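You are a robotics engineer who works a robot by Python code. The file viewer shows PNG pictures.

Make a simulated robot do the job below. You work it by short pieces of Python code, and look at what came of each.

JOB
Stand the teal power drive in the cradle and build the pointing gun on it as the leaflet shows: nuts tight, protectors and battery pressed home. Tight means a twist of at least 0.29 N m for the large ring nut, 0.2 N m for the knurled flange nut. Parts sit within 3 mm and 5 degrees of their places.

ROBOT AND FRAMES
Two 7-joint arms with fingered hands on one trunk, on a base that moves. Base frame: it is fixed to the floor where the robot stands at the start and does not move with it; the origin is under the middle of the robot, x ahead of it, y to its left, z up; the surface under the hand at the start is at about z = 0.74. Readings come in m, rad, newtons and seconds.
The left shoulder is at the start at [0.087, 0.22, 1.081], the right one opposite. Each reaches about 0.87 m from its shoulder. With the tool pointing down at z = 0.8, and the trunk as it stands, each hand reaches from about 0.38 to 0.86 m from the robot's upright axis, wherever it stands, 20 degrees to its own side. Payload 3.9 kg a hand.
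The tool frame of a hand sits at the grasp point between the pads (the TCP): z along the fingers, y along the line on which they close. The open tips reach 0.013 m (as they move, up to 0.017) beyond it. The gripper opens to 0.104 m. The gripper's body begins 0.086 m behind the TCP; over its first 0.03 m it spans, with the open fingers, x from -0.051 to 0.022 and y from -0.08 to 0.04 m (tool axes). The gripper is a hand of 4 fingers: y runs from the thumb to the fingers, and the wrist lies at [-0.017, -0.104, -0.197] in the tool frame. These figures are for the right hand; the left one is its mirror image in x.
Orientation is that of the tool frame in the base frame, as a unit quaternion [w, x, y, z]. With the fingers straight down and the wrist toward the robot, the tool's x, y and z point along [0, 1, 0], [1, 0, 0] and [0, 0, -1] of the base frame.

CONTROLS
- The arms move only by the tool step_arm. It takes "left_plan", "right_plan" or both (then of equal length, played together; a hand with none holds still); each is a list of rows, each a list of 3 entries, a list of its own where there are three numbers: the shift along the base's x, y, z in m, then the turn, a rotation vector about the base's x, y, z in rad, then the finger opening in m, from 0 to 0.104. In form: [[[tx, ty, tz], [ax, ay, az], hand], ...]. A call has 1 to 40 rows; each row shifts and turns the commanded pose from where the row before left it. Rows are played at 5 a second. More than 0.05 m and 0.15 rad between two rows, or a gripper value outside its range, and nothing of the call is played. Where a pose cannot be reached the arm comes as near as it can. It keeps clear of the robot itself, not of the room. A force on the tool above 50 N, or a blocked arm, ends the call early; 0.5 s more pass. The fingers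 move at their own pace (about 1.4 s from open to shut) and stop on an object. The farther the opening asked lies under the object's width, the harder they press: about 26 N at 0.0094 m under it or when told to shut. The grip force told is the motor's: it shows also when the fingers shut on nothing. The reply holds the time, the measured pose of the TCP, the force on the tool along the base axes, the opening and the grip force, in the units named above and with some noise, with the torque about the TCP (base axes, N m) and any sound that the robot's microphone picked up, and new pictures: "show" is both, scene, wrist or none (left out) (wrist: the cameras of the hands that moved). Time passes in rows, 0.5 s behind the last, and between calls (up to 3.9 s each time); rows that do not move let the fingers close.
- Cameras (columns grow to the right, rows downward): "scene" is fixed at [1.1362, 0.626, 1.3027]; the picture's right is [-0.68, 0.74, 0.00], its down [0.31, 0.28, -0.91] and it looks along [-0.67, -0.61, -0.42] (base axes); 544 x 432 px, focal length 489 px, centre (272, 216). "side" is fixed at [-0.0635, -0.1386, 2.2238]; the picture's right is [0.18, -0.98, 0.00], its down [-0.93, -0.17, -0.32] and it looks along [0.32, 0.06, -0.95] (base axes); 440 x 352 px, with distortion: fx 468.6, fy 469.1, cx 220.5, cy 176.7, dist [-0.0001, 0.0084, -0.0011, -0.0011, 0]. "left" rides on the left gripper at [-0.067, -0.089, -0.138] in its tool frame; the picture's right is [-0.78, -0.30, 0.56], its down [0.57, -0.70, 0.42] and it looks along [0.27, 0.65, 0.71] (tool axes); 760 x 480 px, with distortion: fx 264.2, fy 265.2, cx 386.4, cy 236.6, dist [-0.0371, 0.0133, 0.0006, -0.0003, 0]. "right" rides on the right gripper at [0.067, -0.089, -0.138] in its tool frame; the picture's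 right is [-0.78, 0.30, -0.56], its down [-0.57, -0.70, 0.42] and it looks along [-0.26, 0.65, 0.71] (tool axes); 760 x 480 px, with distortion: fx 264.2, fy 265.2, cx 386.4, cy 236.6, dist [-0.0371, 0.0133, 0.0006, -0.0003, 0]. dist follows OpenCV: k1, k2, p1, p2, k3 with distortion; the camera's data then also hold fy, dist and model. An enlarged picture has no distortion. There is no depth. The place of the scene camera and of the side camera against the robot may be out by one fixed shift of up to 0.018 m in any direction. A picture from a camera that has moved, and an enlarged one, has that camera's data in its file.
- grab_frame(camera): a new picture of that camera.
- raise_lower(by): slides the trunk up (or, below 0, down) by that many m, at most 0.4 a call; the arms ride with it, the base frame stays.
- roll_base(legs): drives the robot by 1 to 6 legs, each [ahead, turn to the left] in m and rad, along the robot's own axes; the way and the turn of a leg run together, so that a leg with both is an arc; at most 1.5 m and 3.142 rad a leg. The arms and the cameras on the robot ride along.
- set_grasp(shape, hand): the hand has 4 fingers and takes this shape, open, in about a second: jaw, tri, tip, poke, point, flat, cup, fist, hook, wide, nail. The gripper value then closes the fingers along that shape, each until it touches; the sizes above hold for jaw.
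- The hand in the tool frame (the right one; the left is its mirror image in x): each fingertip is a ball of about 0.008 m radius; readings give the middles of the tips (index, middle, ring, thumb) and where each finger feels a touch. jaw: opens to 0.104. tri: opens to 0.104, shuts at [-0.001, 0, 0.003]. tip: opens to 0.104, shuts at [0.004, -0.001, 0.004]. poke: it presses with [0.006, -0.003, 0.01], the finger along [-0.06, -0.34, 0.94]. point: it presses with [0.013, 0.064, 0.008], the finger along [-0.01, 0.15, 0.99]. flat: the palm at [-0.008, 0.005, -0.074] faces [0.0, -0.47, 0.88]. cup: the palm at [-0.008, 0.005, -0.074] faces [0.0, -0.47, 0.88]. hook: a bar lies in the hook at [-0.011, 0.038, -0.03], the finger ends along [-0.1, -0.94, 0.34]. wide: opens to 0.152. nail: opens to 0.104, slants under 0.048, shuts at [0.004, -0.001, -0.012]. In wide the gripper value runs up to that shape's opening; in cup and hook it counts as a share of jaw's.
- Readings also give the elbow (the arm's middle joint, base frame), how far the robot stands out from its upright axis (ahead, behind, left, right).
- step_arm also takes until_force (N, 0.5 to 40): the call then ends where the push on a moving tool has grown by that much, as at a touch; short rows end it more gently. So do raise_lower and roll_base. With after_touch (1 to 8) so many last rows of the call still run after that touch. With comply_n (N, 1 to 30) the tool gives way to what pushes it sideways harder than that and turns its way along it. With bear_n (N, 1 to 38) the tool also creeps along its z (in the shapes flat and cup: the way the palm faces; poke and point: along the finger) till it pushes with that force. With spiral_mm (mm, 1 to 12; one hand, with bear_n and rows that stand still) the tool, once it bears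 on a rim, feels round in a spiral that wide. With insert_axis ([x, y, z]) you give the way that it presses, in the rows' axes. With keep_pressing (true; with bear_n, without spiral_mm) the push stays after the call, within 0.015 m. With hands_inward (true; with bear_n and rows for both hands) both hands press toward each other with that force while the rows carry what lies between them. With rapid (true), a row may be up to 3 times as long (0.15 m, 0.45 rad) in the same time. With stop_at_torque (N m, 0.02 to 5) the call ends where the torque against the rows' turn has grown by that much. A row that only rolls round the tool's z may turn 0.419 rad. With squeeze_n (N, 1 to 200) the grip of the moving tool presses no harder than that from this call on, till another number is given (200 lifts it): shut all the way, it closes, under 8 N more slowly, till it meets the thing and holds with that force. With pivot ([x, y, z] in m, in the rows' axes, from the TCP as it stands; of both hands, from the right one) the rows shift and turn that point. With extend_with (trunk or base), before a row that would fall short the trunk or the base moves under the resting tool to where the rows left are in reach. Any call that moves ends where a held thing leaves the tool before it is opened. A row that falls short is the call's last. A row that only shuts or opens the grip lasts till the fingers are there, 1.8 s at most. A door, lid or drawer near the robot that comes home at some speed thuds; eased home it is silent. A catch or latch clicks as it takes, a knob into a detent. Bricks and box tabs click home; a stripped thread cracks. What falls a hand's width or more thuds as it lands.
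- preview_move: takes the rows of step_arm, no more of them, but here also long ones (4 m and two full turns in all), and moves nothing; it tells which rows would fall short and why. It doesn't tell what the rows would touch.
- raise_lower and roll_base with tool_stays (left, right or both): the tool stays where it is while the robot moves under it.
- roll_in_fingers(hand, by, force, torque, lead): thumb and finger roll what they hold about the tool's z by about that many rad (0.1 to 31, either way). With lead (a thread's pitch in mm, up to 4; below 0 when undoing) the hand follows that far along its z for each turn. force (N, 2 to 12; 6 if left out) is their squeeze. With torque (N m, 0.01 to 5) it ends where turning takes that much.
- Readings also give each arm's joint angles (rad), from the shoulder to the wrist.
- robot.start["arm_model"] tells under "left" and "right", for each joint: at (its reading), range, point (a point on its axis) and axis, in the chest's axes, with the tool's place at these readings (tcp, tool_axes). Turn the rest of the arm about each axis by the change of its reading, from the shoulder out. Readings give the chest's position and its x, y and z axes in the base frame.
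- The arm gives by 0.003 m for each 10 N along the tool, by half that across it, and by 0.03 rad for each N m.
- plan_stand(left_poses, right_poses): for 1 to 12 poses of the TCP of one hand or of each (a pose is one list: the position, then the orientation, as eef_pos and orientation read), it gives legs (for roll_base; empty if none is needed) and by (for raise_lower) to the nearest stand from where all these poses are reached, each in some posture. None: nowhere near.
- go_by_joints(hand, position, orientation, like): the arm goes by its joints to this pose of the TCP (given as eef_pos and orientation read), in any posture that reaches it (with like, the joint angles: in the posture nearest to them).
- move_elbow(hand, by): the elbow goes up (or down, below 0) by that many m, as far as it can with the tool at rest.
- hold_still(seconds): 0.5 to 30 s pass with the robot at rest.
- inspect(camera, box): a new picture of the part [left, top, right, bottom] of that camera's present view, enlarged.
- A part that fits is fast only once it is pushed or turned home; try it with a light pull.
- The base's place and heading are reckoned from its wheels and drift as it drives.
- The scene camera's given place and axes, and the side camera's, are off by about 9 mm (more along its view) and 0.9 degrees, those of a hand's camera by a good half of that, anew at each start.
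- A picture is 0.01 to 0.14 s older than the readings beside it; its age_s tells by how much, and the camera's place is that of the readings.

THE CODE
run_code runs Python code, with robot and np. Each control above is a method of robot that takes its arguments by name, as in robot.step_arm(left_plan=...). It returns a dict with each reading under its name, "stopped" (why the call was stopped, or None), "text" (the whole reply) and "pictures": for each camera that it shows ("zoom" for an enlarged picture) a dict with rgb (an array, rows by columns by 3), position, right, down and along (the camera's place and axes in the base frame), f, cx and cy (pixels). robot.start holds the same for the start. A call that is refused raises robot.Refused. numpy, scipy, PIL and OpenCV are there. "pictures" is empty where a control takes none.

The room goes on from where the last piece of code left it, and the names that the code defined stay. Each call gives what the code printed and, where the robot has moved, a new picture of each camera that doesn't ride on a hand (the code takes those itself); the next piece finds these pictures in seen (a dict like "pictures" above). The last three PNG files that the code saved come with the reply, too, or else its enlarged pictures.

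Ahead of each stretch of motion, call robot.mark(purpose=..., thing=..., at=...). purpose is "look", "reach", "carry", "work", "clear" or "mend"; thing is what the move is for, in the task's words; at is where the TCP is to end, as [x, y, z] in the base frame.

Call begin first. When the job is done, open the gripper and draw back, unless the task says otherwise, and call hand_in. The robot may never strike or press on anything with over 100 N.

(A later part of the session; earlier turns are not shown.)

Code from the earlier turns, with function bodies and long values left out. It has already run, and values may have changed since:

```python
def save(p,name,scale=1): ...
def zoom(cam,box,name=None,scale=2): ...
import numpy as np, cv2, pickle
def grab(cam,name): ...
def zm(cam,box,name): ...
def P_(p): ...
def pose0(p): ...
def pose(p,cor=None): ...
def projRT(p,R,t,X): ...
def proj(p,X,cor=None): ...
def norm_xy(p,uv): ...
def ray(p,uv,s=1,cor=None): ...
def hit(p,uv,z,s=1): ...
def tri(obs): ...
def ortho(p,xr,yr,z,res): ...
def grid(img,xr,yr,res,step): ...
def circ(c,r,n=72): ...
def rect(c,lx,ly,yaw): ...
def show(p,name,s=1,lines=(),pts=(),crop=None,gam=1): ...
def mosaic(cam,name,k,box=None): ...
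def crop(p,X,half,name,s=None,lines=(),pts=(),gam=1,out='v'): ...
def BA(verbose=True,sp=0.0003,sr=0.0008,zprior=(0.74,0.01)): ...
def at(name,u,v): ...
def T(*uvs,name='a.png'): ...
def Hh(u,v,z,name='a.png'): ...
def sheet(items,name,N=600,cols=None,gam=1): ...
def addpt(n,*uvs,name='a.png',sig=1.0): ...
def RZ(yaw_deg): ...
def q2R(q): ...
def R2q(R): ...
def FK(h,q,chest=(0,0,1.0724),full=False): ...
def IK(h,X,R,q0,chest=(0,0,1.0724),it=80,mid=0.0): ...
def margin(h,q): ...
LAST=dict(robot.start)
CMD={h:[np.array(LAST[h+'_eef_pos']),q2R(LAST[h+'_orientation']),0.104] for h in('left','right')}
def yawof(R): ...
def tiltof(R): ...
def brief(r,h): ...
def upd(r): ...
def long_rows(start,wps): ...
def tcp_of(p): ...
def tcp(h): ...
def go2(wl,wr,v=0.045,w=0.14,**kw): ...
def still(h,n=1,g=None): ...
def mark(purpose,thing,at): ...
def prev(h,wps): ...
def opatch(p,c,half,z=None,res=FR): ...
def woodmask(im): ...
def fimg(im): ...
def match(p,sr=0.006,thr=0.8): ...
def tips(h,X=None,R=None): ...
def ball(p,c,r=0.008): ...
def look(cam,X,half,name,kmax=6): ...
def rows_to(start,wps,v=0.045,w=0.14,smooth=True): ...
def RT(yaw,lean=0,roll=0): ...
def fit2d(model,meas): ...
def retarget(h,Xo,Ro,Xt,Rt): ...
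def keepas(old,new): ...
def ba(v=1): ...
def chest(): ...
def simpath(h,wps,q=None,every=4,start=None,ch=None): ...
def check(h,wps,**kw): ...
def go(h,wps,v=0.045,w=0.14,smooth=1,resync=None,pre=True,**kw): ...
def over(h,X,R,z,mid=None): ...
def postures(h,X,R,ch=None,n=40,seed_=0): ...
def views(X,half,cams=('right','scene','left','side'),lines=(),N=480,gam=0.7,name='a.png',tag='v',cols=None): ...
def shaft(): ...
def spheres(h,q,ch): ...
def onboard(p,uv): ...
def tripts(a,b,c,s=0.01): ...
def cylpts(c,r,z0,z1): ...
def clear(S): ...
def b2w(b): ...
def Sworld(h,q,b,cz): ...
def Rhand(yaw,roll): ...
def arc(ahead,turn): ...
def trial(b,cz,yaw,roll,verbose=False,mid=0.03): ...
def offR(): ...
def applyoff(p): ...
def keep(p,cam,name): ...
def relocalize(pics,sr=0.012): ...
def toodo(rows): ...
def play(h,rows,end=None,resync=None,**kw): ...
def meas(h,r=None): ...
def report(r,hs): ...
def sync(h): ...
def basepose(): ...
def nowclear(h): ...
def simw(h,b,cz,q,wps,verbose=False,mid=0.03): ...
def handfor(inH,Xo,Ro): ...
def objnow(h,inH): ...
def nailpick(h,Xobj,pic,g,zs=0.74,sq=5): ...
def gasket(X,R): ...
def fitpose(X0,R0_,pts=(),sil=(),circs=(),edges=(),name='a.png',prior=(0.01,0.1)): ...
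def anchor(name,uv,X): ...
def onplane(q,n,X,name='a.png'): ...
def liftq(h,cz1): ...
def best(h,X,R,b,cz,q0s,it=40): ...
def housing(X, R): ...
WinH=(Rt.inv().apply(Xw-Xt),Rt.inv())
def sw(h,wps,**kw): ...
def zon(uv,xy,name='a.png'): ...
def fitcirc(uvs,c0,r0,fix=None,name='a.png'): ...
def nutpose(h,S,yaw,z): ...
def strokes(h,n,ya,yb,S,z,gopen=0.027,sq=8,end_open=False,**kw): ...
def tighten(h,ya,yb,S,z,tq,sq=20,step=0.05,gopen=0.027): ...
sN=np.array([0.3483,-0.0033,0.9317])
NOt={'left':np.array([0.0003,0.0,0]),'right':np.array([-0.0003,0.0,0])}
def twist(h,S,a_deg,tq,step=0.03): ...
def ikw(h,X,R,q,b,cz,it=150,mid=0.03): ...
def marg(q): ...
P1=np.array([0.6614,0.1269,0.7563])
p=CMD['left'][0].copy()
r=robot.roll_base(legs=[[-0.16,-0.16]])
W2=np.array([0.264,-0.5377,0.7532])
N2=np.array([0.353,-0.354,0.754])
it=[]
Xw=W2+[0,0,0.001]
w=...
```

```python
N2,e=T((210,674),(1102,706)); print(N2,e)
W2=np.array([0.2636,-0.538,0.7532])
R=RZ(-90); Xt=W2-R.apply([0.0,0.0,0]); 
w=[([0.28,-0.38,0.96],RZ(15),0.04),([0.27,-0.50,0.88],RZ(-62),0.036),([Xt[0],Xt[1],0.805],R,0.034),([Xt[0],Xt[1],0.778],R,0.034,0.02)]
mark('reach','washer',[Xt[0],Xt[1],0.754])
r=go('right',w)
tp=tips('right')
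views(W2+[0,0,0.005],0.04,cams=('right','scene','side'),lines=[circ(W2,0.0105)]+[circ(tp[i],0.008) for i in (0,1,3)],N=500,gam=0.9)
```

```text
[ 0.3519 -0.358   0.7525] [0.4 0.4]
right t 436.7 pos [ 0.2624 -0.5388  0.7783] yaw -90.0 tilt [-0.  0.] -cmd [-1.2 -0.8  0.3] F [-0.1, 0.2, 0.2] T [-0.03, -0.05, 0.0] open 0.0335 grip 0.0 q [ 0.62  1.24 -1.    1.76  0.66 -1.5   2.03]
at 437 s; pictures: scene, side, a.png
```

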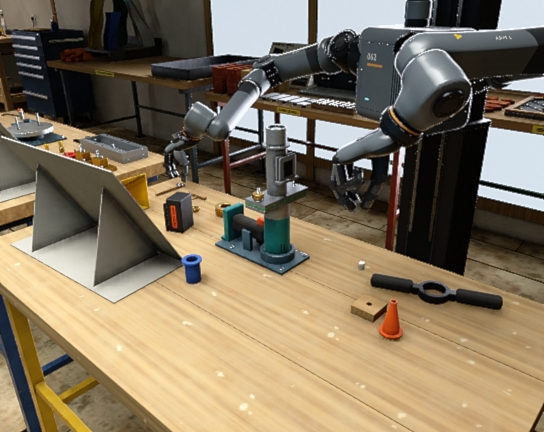

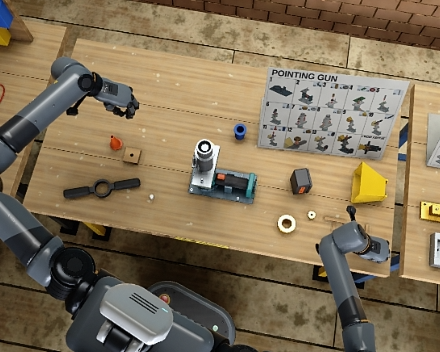

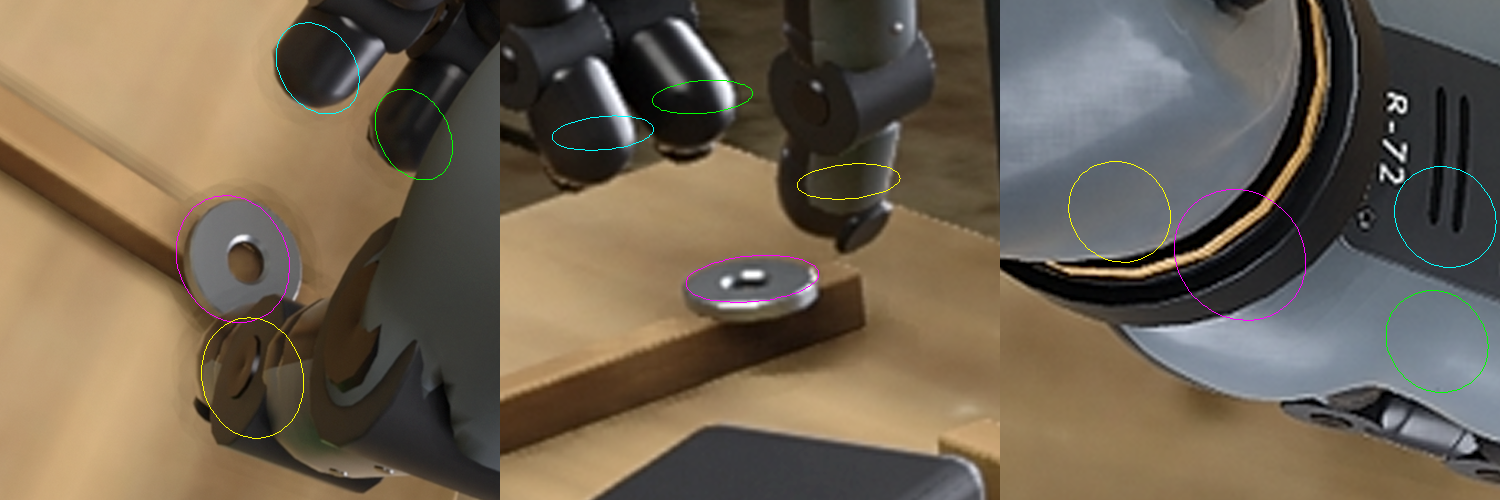

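```python
Xo=Hh(246,261,0.7532); X,R=tcp_of('vright'); d=Xo-(X+R.apply([0.0,0.0,0])); d[2]=0; print(Xo,X,d)
p=CMD['right'][0]+d*0.9
r=go('right',[([p[0],p[1],0.765],None,0.030,0.008),([p[0],p[1],0.7545],None,0.028,0.004)],smooth=0,pre=False,until_force=3)
views(W2+[0,0,0.002],0.03,cams=('right','scene'),lines=[circ(W2,0.0105)]+[circ(tips('right')[i],0.008) for i in (0,1,3)],N=600,gam=0.9)
```

```text
[ 0.2616 -0.5387  0.7532] [ 0.2621 -0.5391  0.7784] [-0.0005  0.0004  0.    ]
right t 438.1 pos [ 0.2628 -0.5389  0.7552] yaw -89.9 tilt [-0. -0.] -cmd [-0.4 -1.3  0.7] F [0.0, -0.1, -1.5] T [0.02, 0.01, 0.01] open 0.0281 grip 0.0 q [ 0.6   1.2  -1.02  1.71  0.62 -1.47  2.04]
at 438 s; pictures: scene, side, a.png
```

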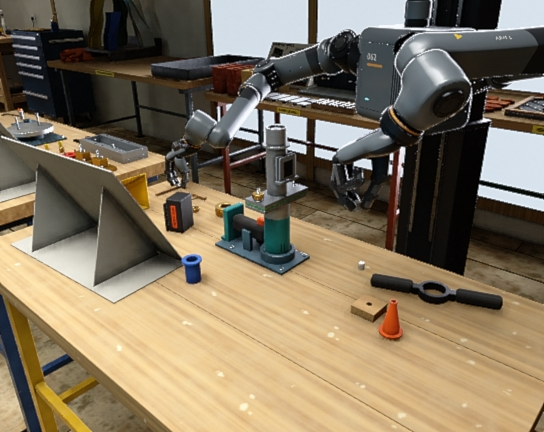

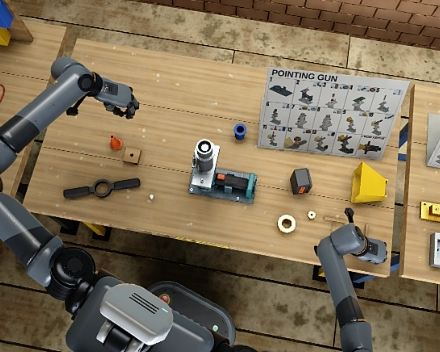

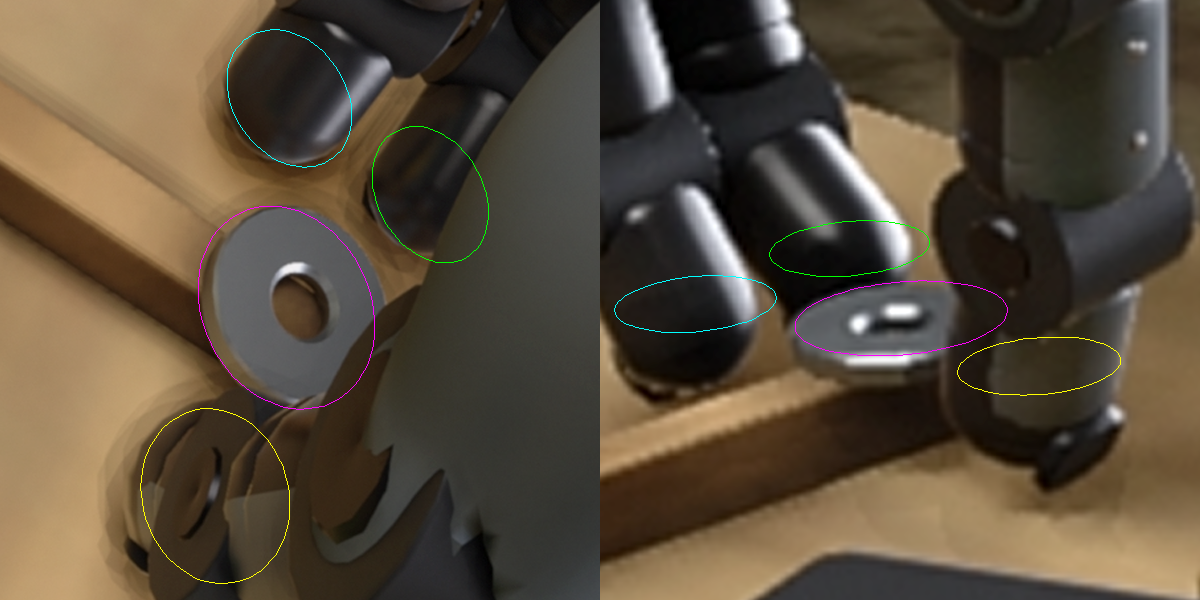

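```python
r=play('right',still('right',2,0.0),squeeze_n=5)
print(LAST['right_fingertips'])
sync('right'); p=CMD['right'][0].copy()
mark('carry','washer',[sN[0],sN[1],0.918])
r=go('right',[([p[0],p[1],0.79],None,0.0,0.01)],smooth=0)
views(tcp('right')[0],0.025,cams=('right','scene'),lines=[circ(objnow('right',WinH)[0],0.0105)],N=600,gam=0.9)
```

```text
right t 439.4 pos [ 0.2627 -0.5389  0.7554] yaw -89.9 tilt [-0. -0.] -cmd [-0.5 -1.3  0.9] F [0.0, 0.4, 0.6] T [0.0, 0.05, 0.0] open 0.0126 grip 4.0 q [ 0.6   1.2  -1.02  1.71  0.62 -1.47  2.04]
    right_mean force: [0.02, -0.25, 0.17] | right_touch: [[0.0047, 0.0063, 0.0039], [-0.0087, 0.0073, 0.0031], -, [-0.0012, -0.0099, 0.0034]]
[[0.008, 0.0112, 0.0044], [-0.011, 0.0143, 0.0039], [-0.0303, -0.0065, -0.0568], [0.0001, -0.0174, 0.0027]]
right t 440.7 pos [ 0.2625 -0.5368  0.7904] yaw -90.0 tilt [-0.  0.] -cmd [-0.2  2.2  0.4] F [-0.7, 0.6, -0.5] T [0.01, 0.02, 0.02] open 0.0116 grip 4.7 q [ 0.62  1.25 -0.96  1.78  0.67 -1.52  2.02]
    right_touch: [[0.0037, 0.0061, 0.0042], [-0.0088, 0.0074, 0.0041], -, [-0.001, -0.0102, 0.0033]]
at 441 s; pictures: scene, side, a.png
```

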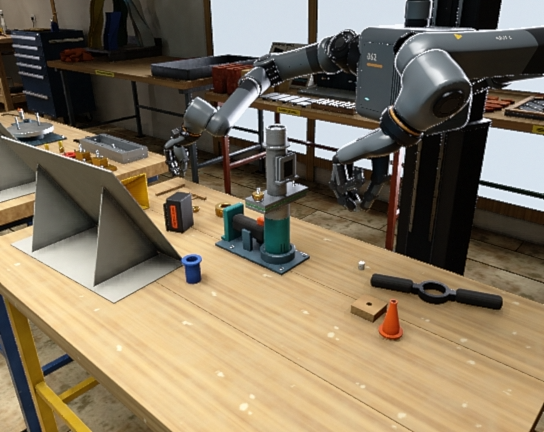

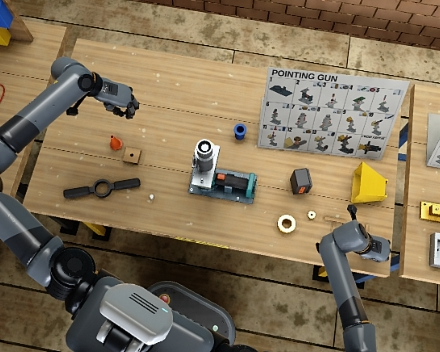

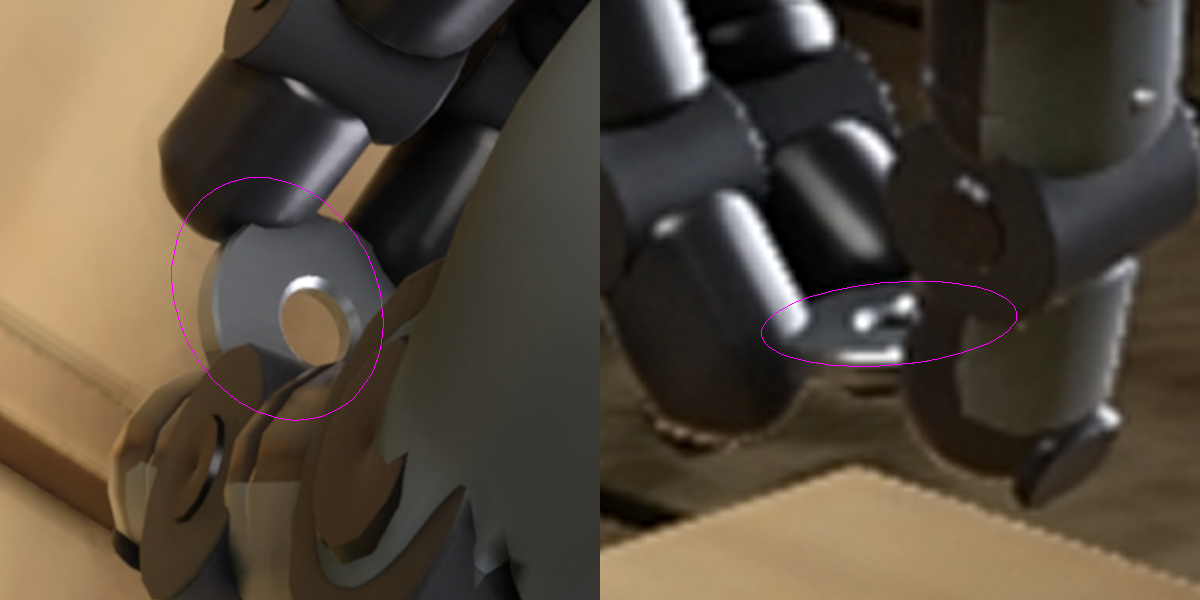

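```python
X,R=tcp_of('vright'); Xo=Hh(320,320,X[2]-0.002); WinH=(R.inv().apply(Xo-X),R.inv()); print(WinH[0])
Rp=RZ(-72); Xh=sN+[0,0,0.0125]-Rp.apply(WinH[0]); print(Xh)
w=[([0.26,-0.42,0.87],RZ(-82),0.0),([0.255,-0.25,0.95],RZ(-72),0.0),([0.275,-0.06,0.962],Rp,0.0),([Xh[0]-0.025,Xh[1]-0.005,0.957],Rp,0.0,0.025),(Xh,Rp,0.0,0.012)]
print(sw('right',w),check('right',w))
r=go('right',w)
Xw,Rw=objnow('right',WinH)
views(sN+[0,0,0.003],0.03,lines=[circ(Xw,0.0105),circ(sN,0.003),circ(sN-[0,0,0.029],0.004)],N=500,cols=2)
```

```text
[-0.0032  0.0008  0.002 ]
[ 0.3512 -0.0016  0.9462]
(0.0, array([ 2.14,  0.26, -1.79,  1.67,  1.77, -1.57,  2.63]), {'board': 0.278, 'housing': 9.0, 'stator': 0.254, 'drive': 0.02, 'rotor': -0.002, 'table': 0.081}) True
right t 445.3 pos [ 0.3512 -0.0005  0.9456] yaw -72.2 tilt [-0.2 -0.1] -cmd [ 0.1  1.  -0.6] F [0.2, 0.0, 0.3] T [-0.01, -0.06, -0.06] open 0.0102 grip 5.1 q [ 1.96  0.28 -1.64  1.66  1.62 -1.73  2.65]
    right_touch: [[0.0035, 0.0061, 0.0038], [-0.0082, 0.008, 0.0038], -, [-0.0006, -0.0104, 0.0028]]
at 445 s; pictures: scene, side, a.png
```

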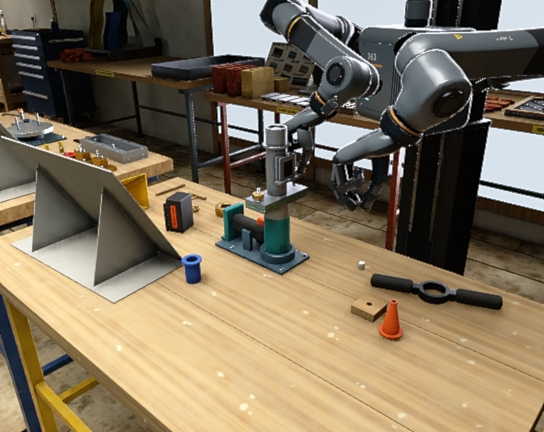

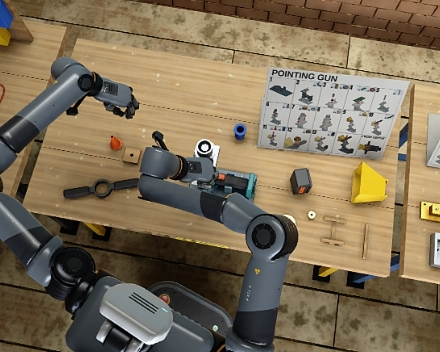

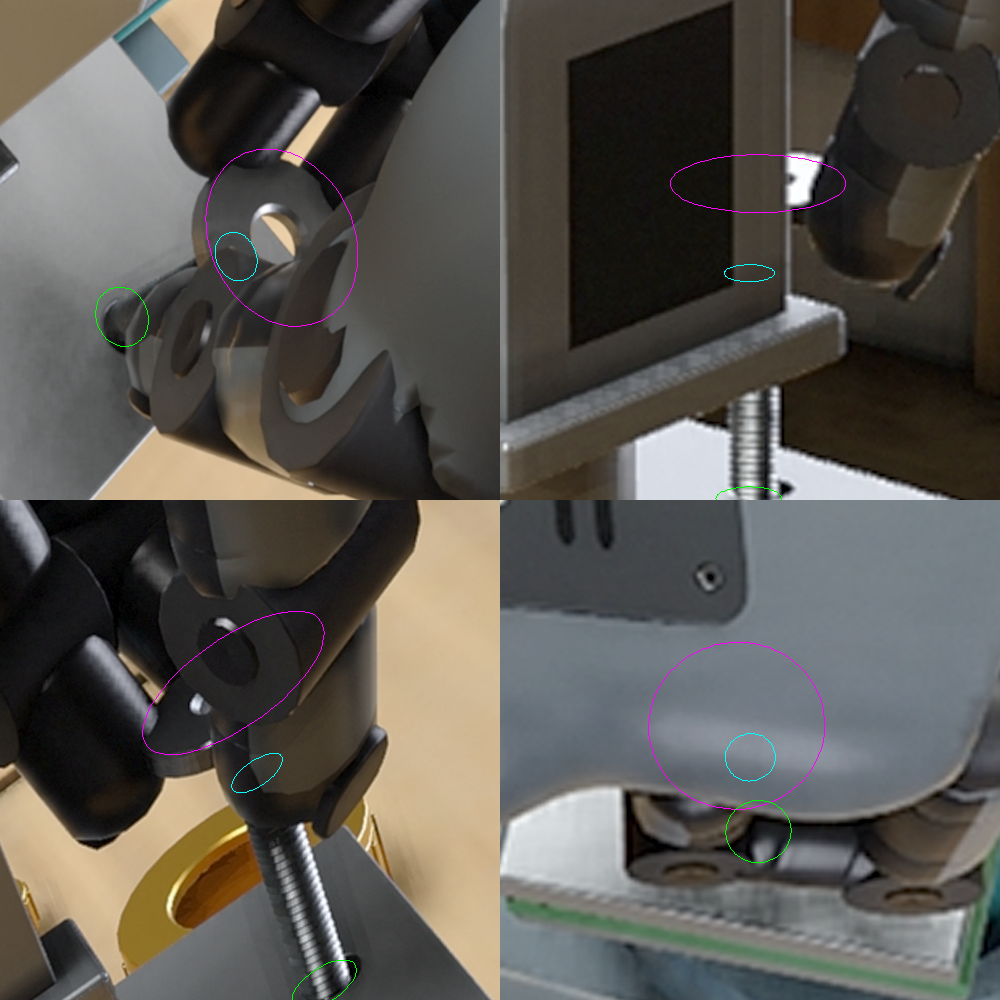

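```python
def offs(obs,zo,name='a.png'):
    """obs: list of (uv of held centre, uv of a point on the target's axis, its z); gives xy offset held - target"""
    A=[];B=[]
    for uo,ut,zt in obs:
        p,_=at(name,*uo); t=pose(p)[1]; Xo=Hh(*uo,zo,name); Xt=Hh(*ut,zt,name); d=Xt-t; d[2]=0; d/=np.linalg.norm(d); n=np.array([-d[1],d[0]])
        A.append(n); B.append((Xo-Xt)[:2]@n); print(n.round(2),round(B[-1]*1e3,2),Xo.round(4),Xt.round(4))
    return np.linalg.lstsq(np.array(A),np.array(B),rcond=None)[0]
print(offs([((277,232),(160,302),0.912),((767,182),(757,400),0.915),((232,692),(277,835),0.923)],0.9436))
```

```text
[ 0.95 -0.3 ] 0.89 [ 0.3493 -0.0014  0.9436] [ 0.3477 -0.0034  0.912 ]
[ 0.64 -0.77] -1.13 [ 0.3477 -0.0012  0.9436] [ 0.3466 -0.0035  0.915 ]
[ 0.98 -0.18] -0.03 [0.3489 0.0001 0.9436] [ 0.3481 -0.0045  0.923 ]
[0.0009 0.0021]
at 445 s; pictures: none, as the robot has not moved
```

```python
p=CMD['right'][0]+[-0.0007,-0.0017,0]
r=go('right',[([p[0],p[1],0.940],None,None,0.004),([p[0],p[1],0.929],None,None,0.003)],smooth=0,until_force=2.5,pre=False)
Xw,Rw=objnow('right',WinH)
views(sN,0.03,cams=('right','scene','left'),lines=[circ(Xw,0.0105),circ(sN,0.003)],N=500)
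```

```text
right t 446.8 pos [ 0.3497 -0.0021  0.9296] yaw -72.2 tilt [-0.1  0.1] -cmd [-0.8  1.2  0.6] F [-1.1, -0.1, -0.6] T [0.03, -0.05, -0.02] open 0.0102 grip 5.1 q [ 1.94  0.27 -1.66  1.68  1.59 -1.71  2.67]
    right_touch: [[0.0039, 0.0062, 0.0037], [-0.009, 0.0079, 0.0046], -, [-0.0012, -0.0096, 0.0025]]
at 447 s; pictures: scene, side, a.png
```

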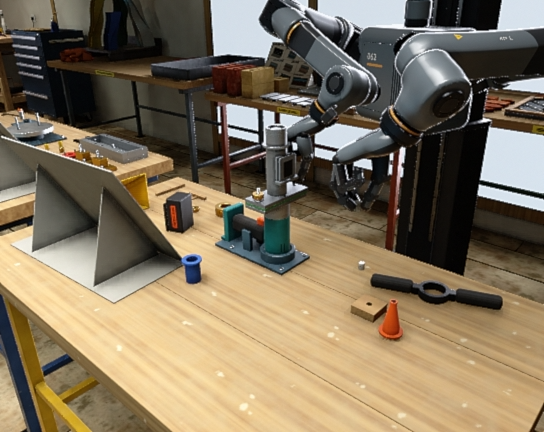

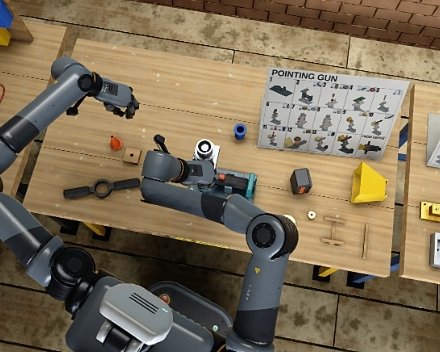

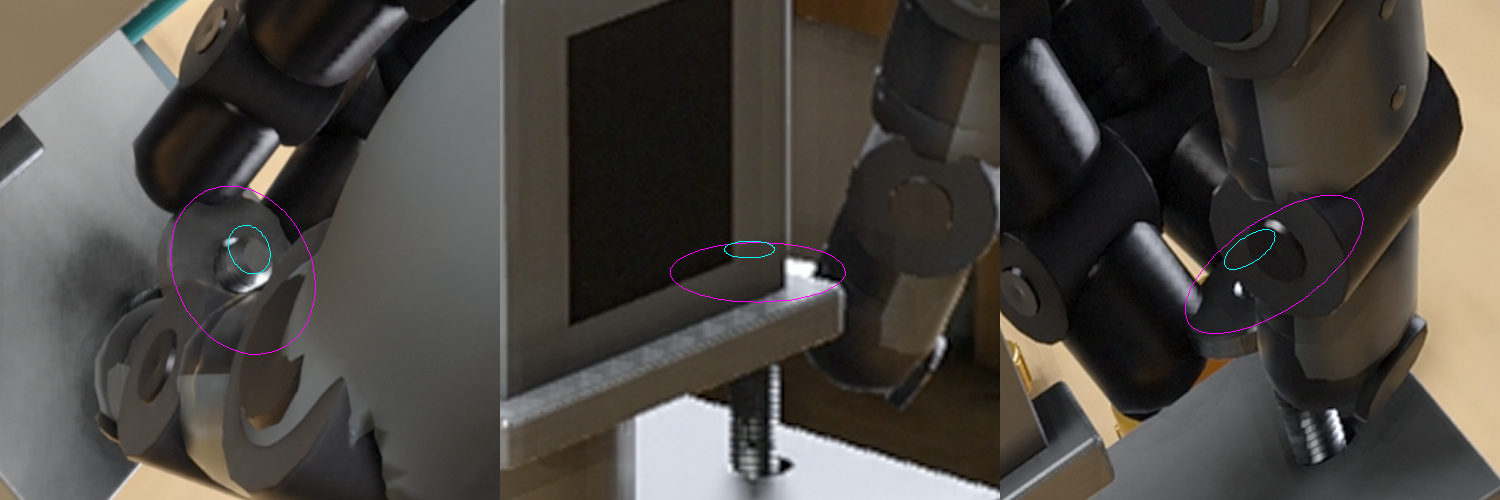

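```python
p=CMD['right'][0].copy()
r=go('right',[([p[0],p[1],0.9172],None,None,0.004)],smooth=0,until_force=2.5,pre=False)
mark('clear','washer',[0.32,-0.02,0.955])
r=play('right',still('right',1,0.026))
views(sN+[0,0,-0.02],0.03,cams=('right','scene','left'),lines=[circ(sN,0.003)],N=500)
```

```text
right t 448.3 pos [ 0.3497 -0.0018  0.9168] yaw -72.1 tilt [-0.1  0. ] -cmd [-0.7  1.5 -0.4] F [0.0, -1.4, 0.1] T [0.02, -0.03, 0.0] open 0.0102 grip 5.2 q [ 1.93  0.26 -1.69  1.67  1.59 -1.69  2.68]
    right_touch: [[0.0061, 0.0073, 0.0061], [-0.0091, 0.0083, 0.0046], -, [-0.0013, -0.0104, 0.0032]] | stopped in row 3 (right hand): the force on the tool changed by as much as was asked
right t 449.8 pos [ 0.3497 -0.0016  0.9168] yaw -72.1 tilt [-0.1  0. ] -cmd [0.  0.2 0. ] F [0.3, 0.0, 1.1] T [0.02, 0.0, 0.01] open 0.0266 grip 0.0 q [ 1.93  0.26 -1.69  1.67  1.59 -1.69  2.68]
    right_mean force: [-0.11, -0.07, 0.63] | right_touch: [-, -, -, [0.0039, -0.0255, 0.0133]]
at 450 s; pictures: scene, side, a.png
```

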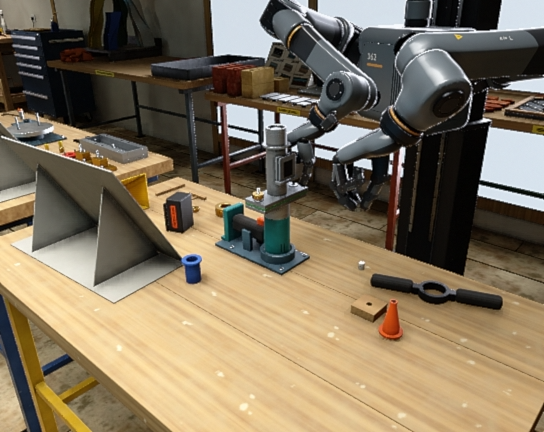

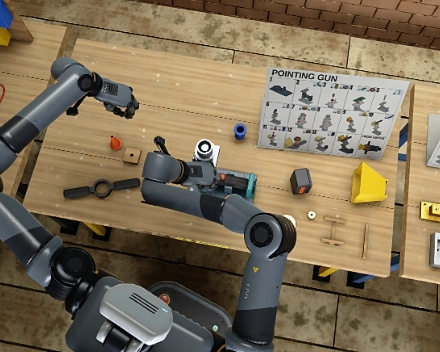

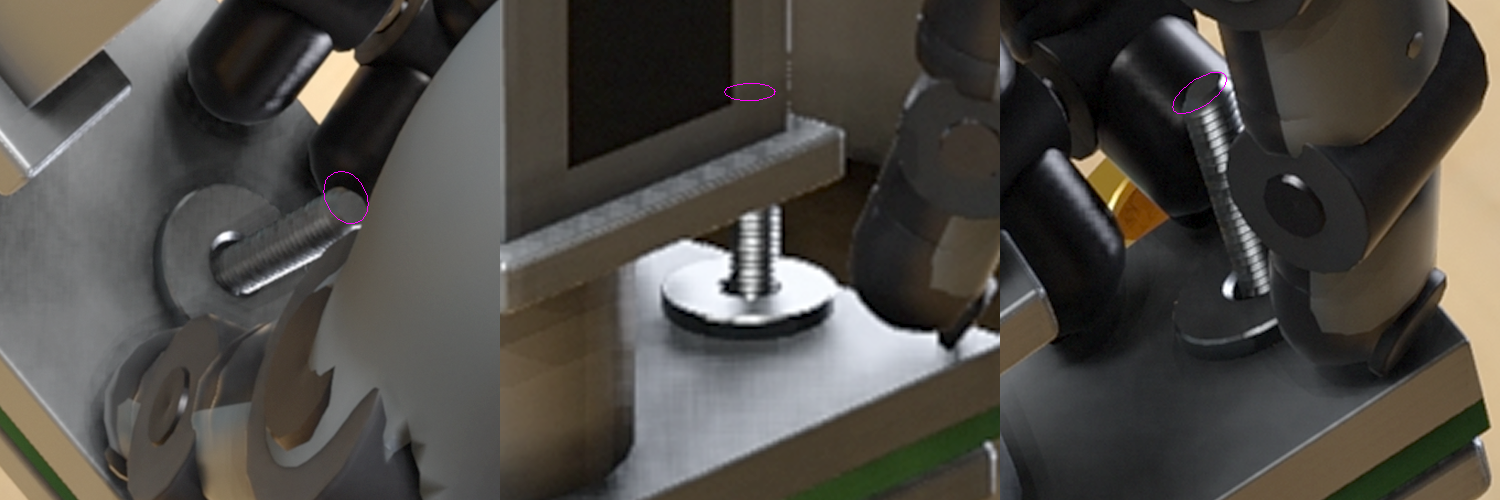

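```python
print(T((347,207),(1204,93)),Hh(347,207,0.9317),Hh(1204,93,0.9317),Hh(758,240,0.912))
sync('right'); p=CMD['right'][0].copy()
R=RZ(-60); Xt=N2-R.apply([-0.001,0,0])
w=[([p[0]-0.002,p[1],0.94],None,0.028,0.014),([0.315,-0.02,0.96],None,0.034,0.03),([0.28,-0.17,0.945],RZ(-66),0.036),([0.335,-0.34,0.86],R,0.036),([Xt[0],Xt[1],0.805],R,0.036),([Xt[0],Xt[1],0.78],R,0.036,0.02)]
print(sw('right',w),check('right',w))
mark('reach','knurled flange nut',[Xt[0],Xt[1],0.754])
r=go('right',w)
tp=tips('right')
views(N2+[0,0,0.005],0.04,cams=('right','scene','side'),lines=[circ(N2,0.012)]+[circ(tp[i],0.008) for i in (0,1,3)],N=500,gam=0.9)
```

```text
(array([ 0.3479, -0.0021,  0.9321]), array([0.2, 0.2])) [ 0.3476 -0.0025  0.9317] [ 0.348  -0.0028  0.9317] [ 0.3457 -0.0042  0.912 ]
(0.0, array([ 1.26,  1.09, -1.73,  1.89,  0.73, -1.29,  2.12]), {'board': 0.189, 'housing': 9.0, 'stator': 0.244, 'drive': 0.004, 'rotor': -0.0, 'table': 0.05}) True
right t 453.8 pos [ 0.3519 -0.3584  0.7801] yaw -60.0 tilt [ 0.1 -0.3] -cmd [-0.8 -0.9  0.1] F [1.0, 0.3, 0.2] T [0.01, 0.02, -0.01] open 0.034 grip 0.1 q [ 1.58  1.03 -2.11  1.9   0.83 -1.12  2.29]
at 454 s; pictures: scene, side, a.png
```

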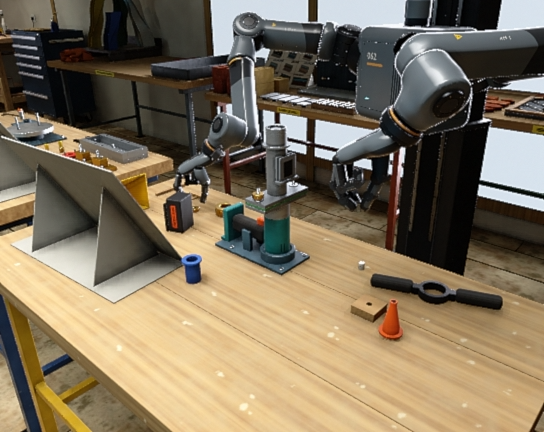

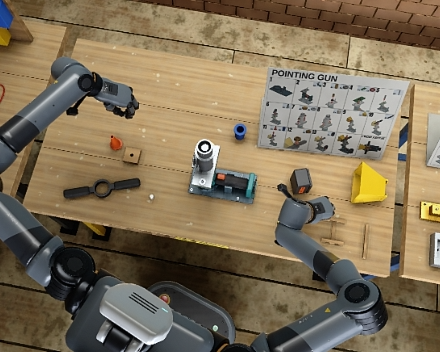

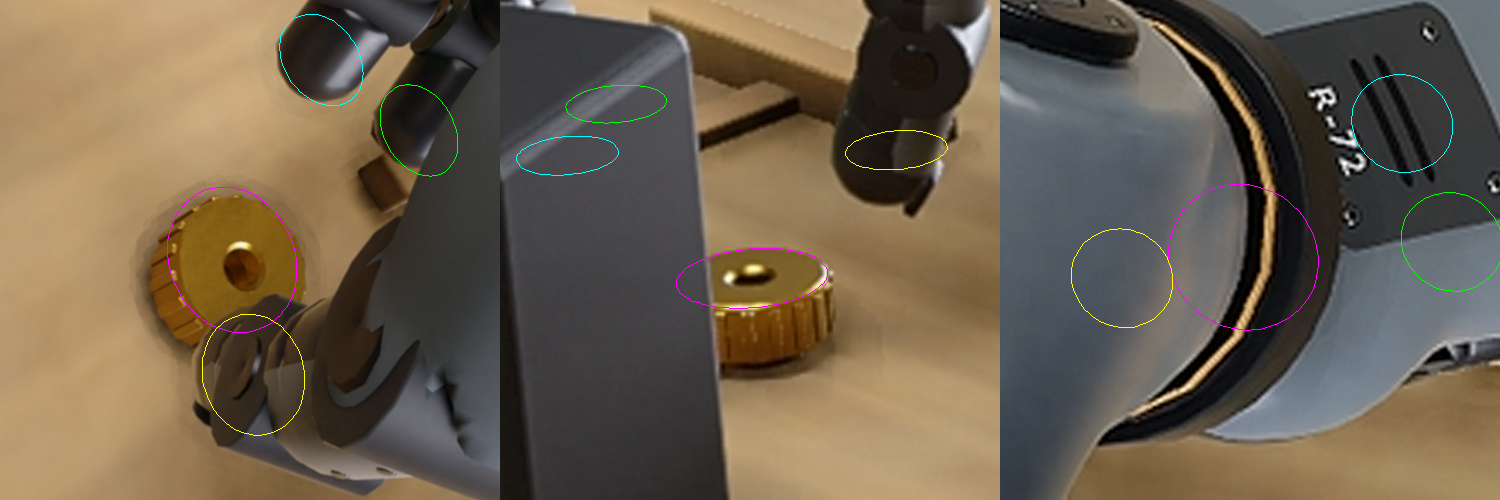

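```python
X,R=tcp_of('vright'); Xo=Hh(243,267,0.7528); print(Xo,R.inv().apply(Xo-X))
for uv,z in (((360,170),0.74),((380,212),0.74),((385,158),0.751),((405,203),0.751)):
    P=Hh(*uv,z); print(P,R.inv().apply(P-Xo))
```

```text
[ 0.35   -0.3583  0.7528] [-0.0008 -0.0011  0.0267]
[ 0.3526 -0.4012  0.74  ] [-0.0192  0.0383  0.0131]
[ 0.3437 -0.4     0.74  ] [-0.0263  0.0329  0.013 ]
[ 0.3523 -0.3986  0.751 ] [-0.0182  0.036   0.002 ]
[ 0.3433 -0.3971  0.751 ] [-0.0251  0.0302  0.002 ]
at 454 s; pictures: none, as the robot has not moved
```

```python
R2=RZ(-52); d=Xo-(X+R2.apply([-0.001,0.0,0])); d[2]=0; print(d)
p=CMD['right'][0]+d*0.9
r=go('right',[([p[0],p[1],0.767],R2,0.031,0.008),([p[0],p[1],0.7535],None,0.030,0.004)],smooth=0,pre=False,until_force=3)
r=play('right',still('right',2,0.0),squeeze_n=8)
print(LAST['right_fingertips'])
views(N2,0.03,cams=('right','scene'),lines=[circ(N2,0.012)],N=600,gam=0.9)
```

```text
[-0.0004  0.001   0.    ]
right t 455.5 pos [ 0.3524 -0.3559  0.7535] yaw -52.0 tilt [ 0.4 -0.1] -cmd [0.  0.7 0. ] F [-0.3, 0.5, -0.1] T [0.0, 0.01, 0.01] open 0.0292 grip 0.1 q [ 1.55  1.02 -2.16  1.87  0.71 -1.01  2.26]
right t 456.8 pos [ 0.3524 -0.3558  0.7533] yaw -52.0 tilt [ 0.4 -0. ] -cmd [ 0.   0.8 -0.2] F [-0.5, 0.6, -0.6] T [0.02, 0.01, 0.02] open 0.014 grip 8.4 q [ 1.54  1.02 -2.16  1.87  0.71 -1.01  2.26]
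    right_mean force: [-0.04, -0.04, 0.15] | right_touch: [[0.0041, 0.0094, 0.0043], [-0.0095, 0.0108, 0.0042], -, [-0.0035, -0.0108, 0.0035]]
[[0.0077, 0.0141, 0.004], [-0.0116, 0.0157, 0.004], [-0.0301, -0.0068, -0.0579], [-0.0001, -0.0169, 0.0033]]
at 457 s; pictures: scene, side, a.png
```

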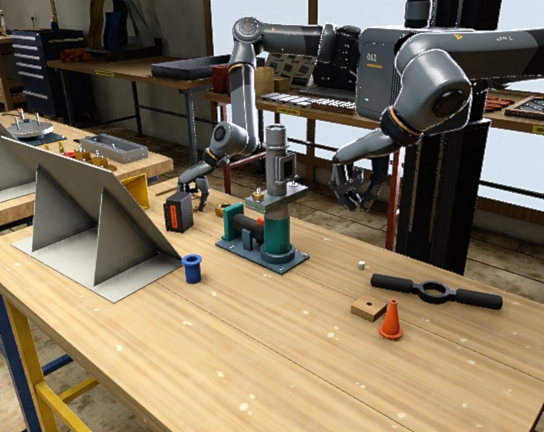

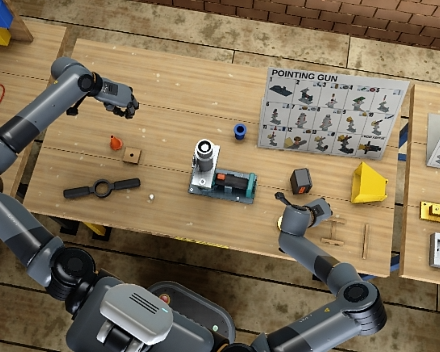

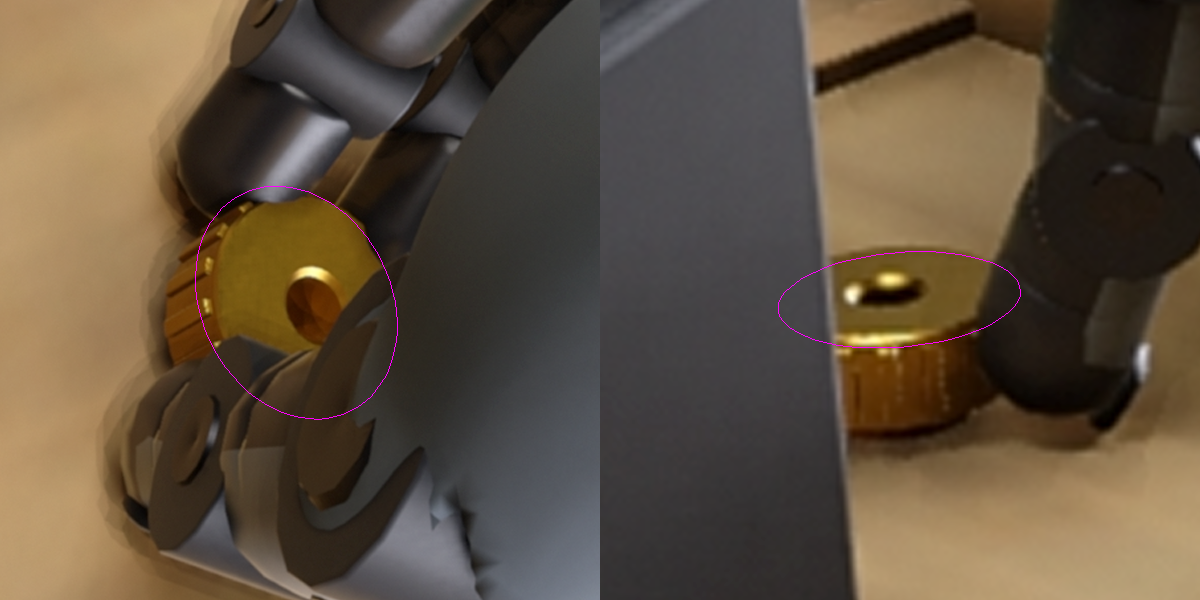

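```python
X,R=tcp_of('vright'); Xo=Hh(319,306,0.7528); NinH=(R.inv().apply(Xo-X),R.inv()); print(NinH[0])
sN=np.array([0.3478,-0.0026,0.9317])
sync('right'); p=CMD['right'][0].copy()
Rp=RZ(-72); Xh=sN+[0,0,0.020]-Rp.apply(NinH[0]); print(Xh)
w=[([p[0],p[1],0.785],None,0.0,0.012),([0.335,-0.335,0.865],RZ(-56),0.0,0.035),([0.28,-0.17,0.95],RZ(-66),0.0),([0.29,-0.04,0.968],Rp,0.0),([Xh[0]-0.02,Xh[1]-0.004,0.963],Rp,0.0,0.022),(Xh,Rp,0.0,0.012)]
print(sw('right',w),check('right',w))
mark('carry','knurled flange nut',[Xh[0],Xh[1],0.926])
r=go('right',w)
Xw,Rw=objnow('right',NinH)
views(sN+[0,0,0.003],0.03,cams=('right','scene','left'),lines=[circ(Xw,0.012),circ(sN,0.003),circ(Xw-[0,0,0.0135],0.006)],N=600)
```

```text
[-0.0039  0.0019  0.0006]
[0.3509 0.0004 0.9523]
(0.0, array([ 2.14,  0.26, -1.77,  1.66,  1.78, -1.58,  2.62]), {'board': 0.18, 'housing': 9.0, 'stator': 0.259, 'drive': 0.027, 'rotor': -0.0, 'table': 0.035}) True
right t 461.3 pos [ 0.351  -0.0009  0.9531] yaw -72.0 tilt [-0.6  0. ] -cmd [ 0.1 -1.3  0.8] F [-0.3, -0.7, 0.3] T [0.02, -0.01, -0.01] open 0.0135 grip 7.8 q [ 1.99  0.29 -1.65  1.67  1.65 -1.72  2.63]
    right_touch: [[0.0047, 0.0087, 0.004], [-0.009, 0.0105, 0.0039], -, [-0.0028, -0.0113, 0.0035]]
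at 461 s; pictures: scene, side, a.png
```

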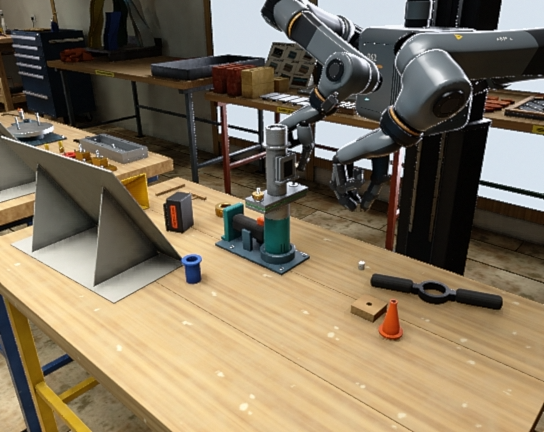

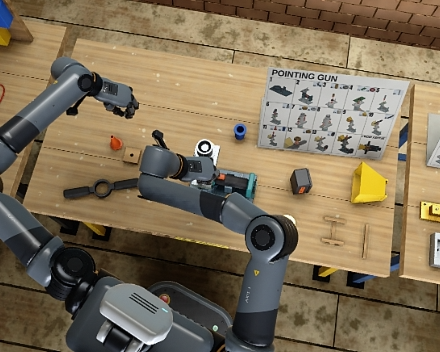

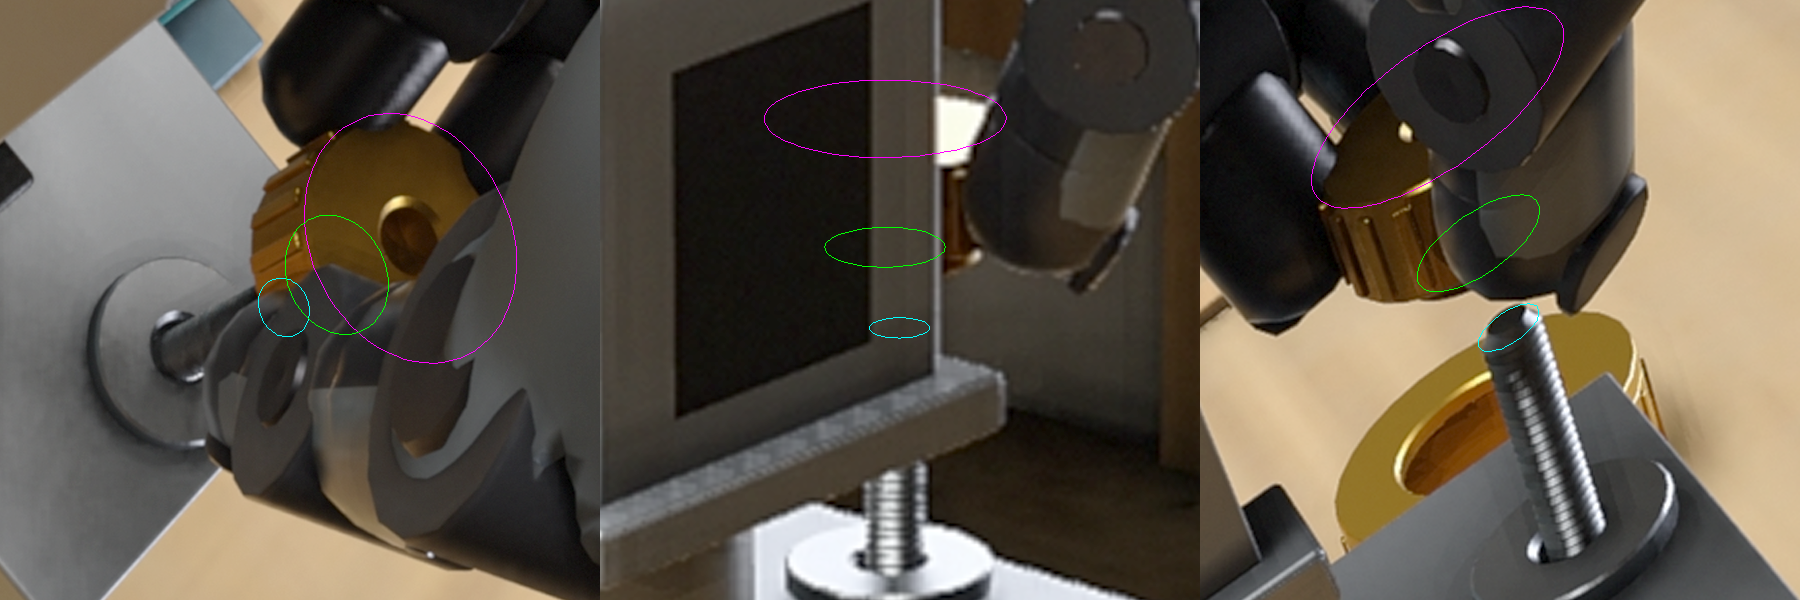

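```python
print(offs([((411,236),(190,348),0.906),((895,130),(897,480),0.915),((1438,118),(1512,325),0.9317)],0.9515))
print(T((411,236),(1438,118),(895,130)))
```

```text
[ 0.95 -0.3 ] -0.06 [ 0.3476 -0.0055  0.9515] [ 0.3473 -0.0065  0.906 ]
[ 0.64 -0.77] 0.29 [ 0.3458 -0.005   0.9515] [ 0.3469 -0.0037  0.915 ]
[ 0.98 -0.19] 0.68 [ 0.3474 -0.0063  0.9515] [ 0.3474 -0.0028  0.9317]
[0.0004 0.    ]
(array([ 0.3478, -0.004 ,  0.9526]), array([0.6, 0.1, 0.6]))
at 461 s; pictures: none, as the robot has not moved
```

```python
p=CMD['right'][0]+[-0.0002,0.0006,0]
r=go('right',[([p[0],p[1],0.946],None,None,0.004),([p[0],p[1],0.940],None,None,0.002),([p[0],p[1],0.922],None,None,0.003)],smooth=0,until_force=2.8,pre=False)
Xw,Rw=objnow('right',NinH); print(Xw)
views(sN-[0,0,0.008],0.03,cams=('right','scene','left'),lines=[circ(Xw,0.012),circ(sN,0.003)],N=600)
```

```text
right t 463.0 pos [ 0.3506 -0.0001  0.9423] yaw -71.9 tilt [-0.6 -0.1] -cmd [-0.1 -1.1 20.3] F [-0.2, -0.7, -1.2] T [-0.03, -0.02, -0.01] open 0.0138 grip 8.6 q [ 1.98  0.28 -1.66  1.66  1.63 -1.71  2.64]
    right_touch: [[0.0041, 0.0091, 0.0041], [-0.0088, 0.0096, 0.0043], -, [-0.0016, -0.0101, 0.0026]] | stopped in row 6 (right hand): the force on the tool changed by as much as was asked
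[ 0.3473 -0.0032  0.9427]
at 463 s; pictures: scene, side, a.png
```

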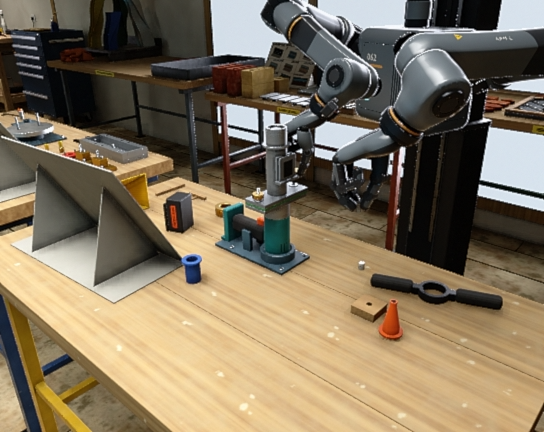

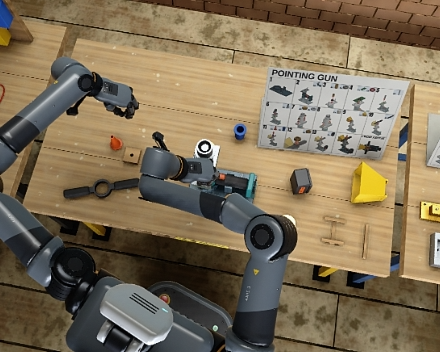

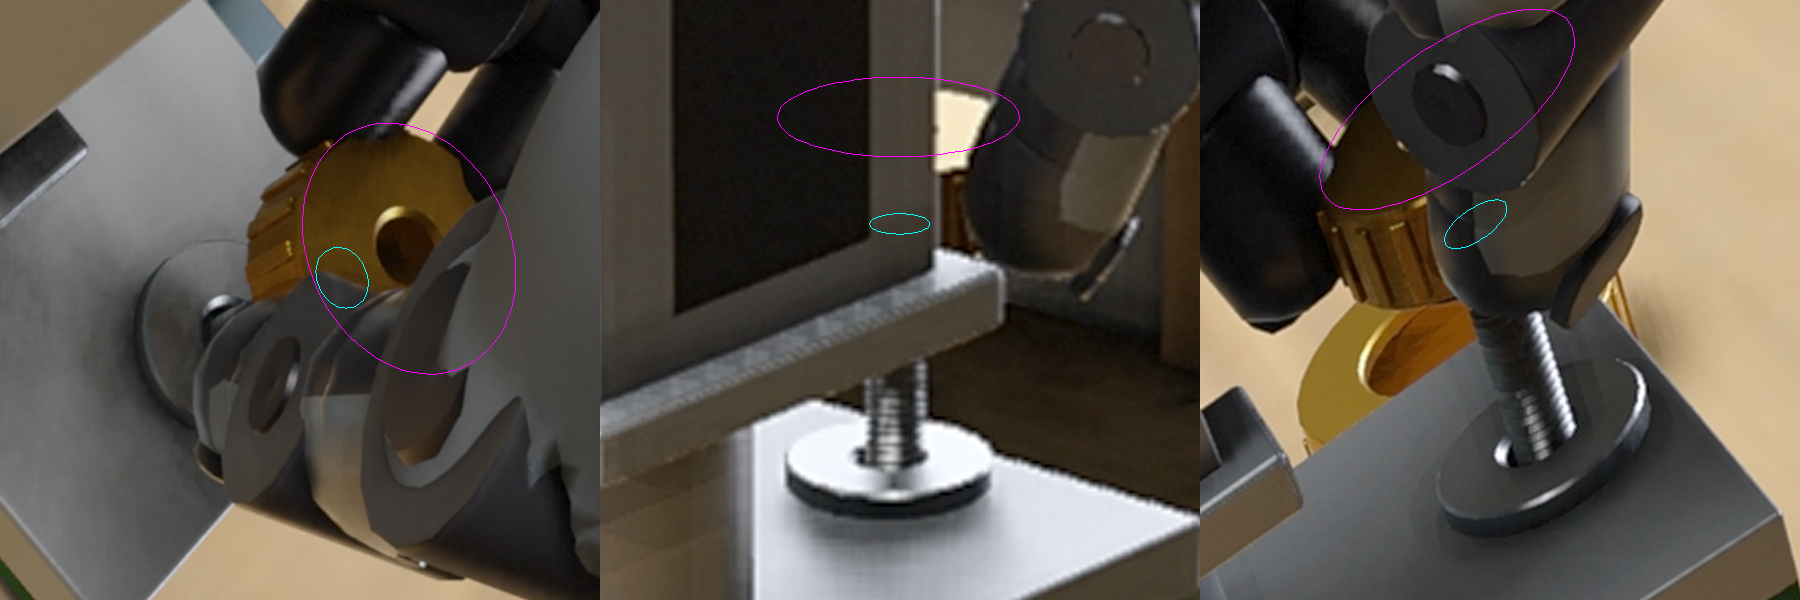

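```python
p=CMD['right'][0].copy(); print(p)
r=go('right',[([p[0],p[1],0.922],None,None,0.003)],smooth=0,until_force=3.2,pre=False)
Xw,Rw=objnow('right',NinH); print(Xw)
views(sN-[0,0,0.008],0.03,cams=('right','scene','left'),lines=[circ(Xw,0.012),circ(sN,0.003)],N=600)
```

```text
[ 0.3506 -0.0001  0.9423]
right t 464.5 pos [ 0.3499 -0.0012  0.9354] yaw -72.1 tilt [-0.1  0.1] -cmd [-0.7 -1.1 13.4] F [0.0, -0.3, -1.0] T [0.03, -0.09, 0.01] open 0.0137 grip 7.9 q [ 1.97  0.27 -1.67  1.67  1.62 -1.7   2.66]
    right_touch: [[0.0038, 0.009, 0.0037], [-0.0093, 0.0105, 0.0033], -, [-0.0033, -0.0107, 0.0032]] | stopped in row 5 (right hand): the force on the tool changed by as much as was asked
[ 0.3464 -0.004   0.9346]
at 465 s; pictures: scene, side, a.png
```

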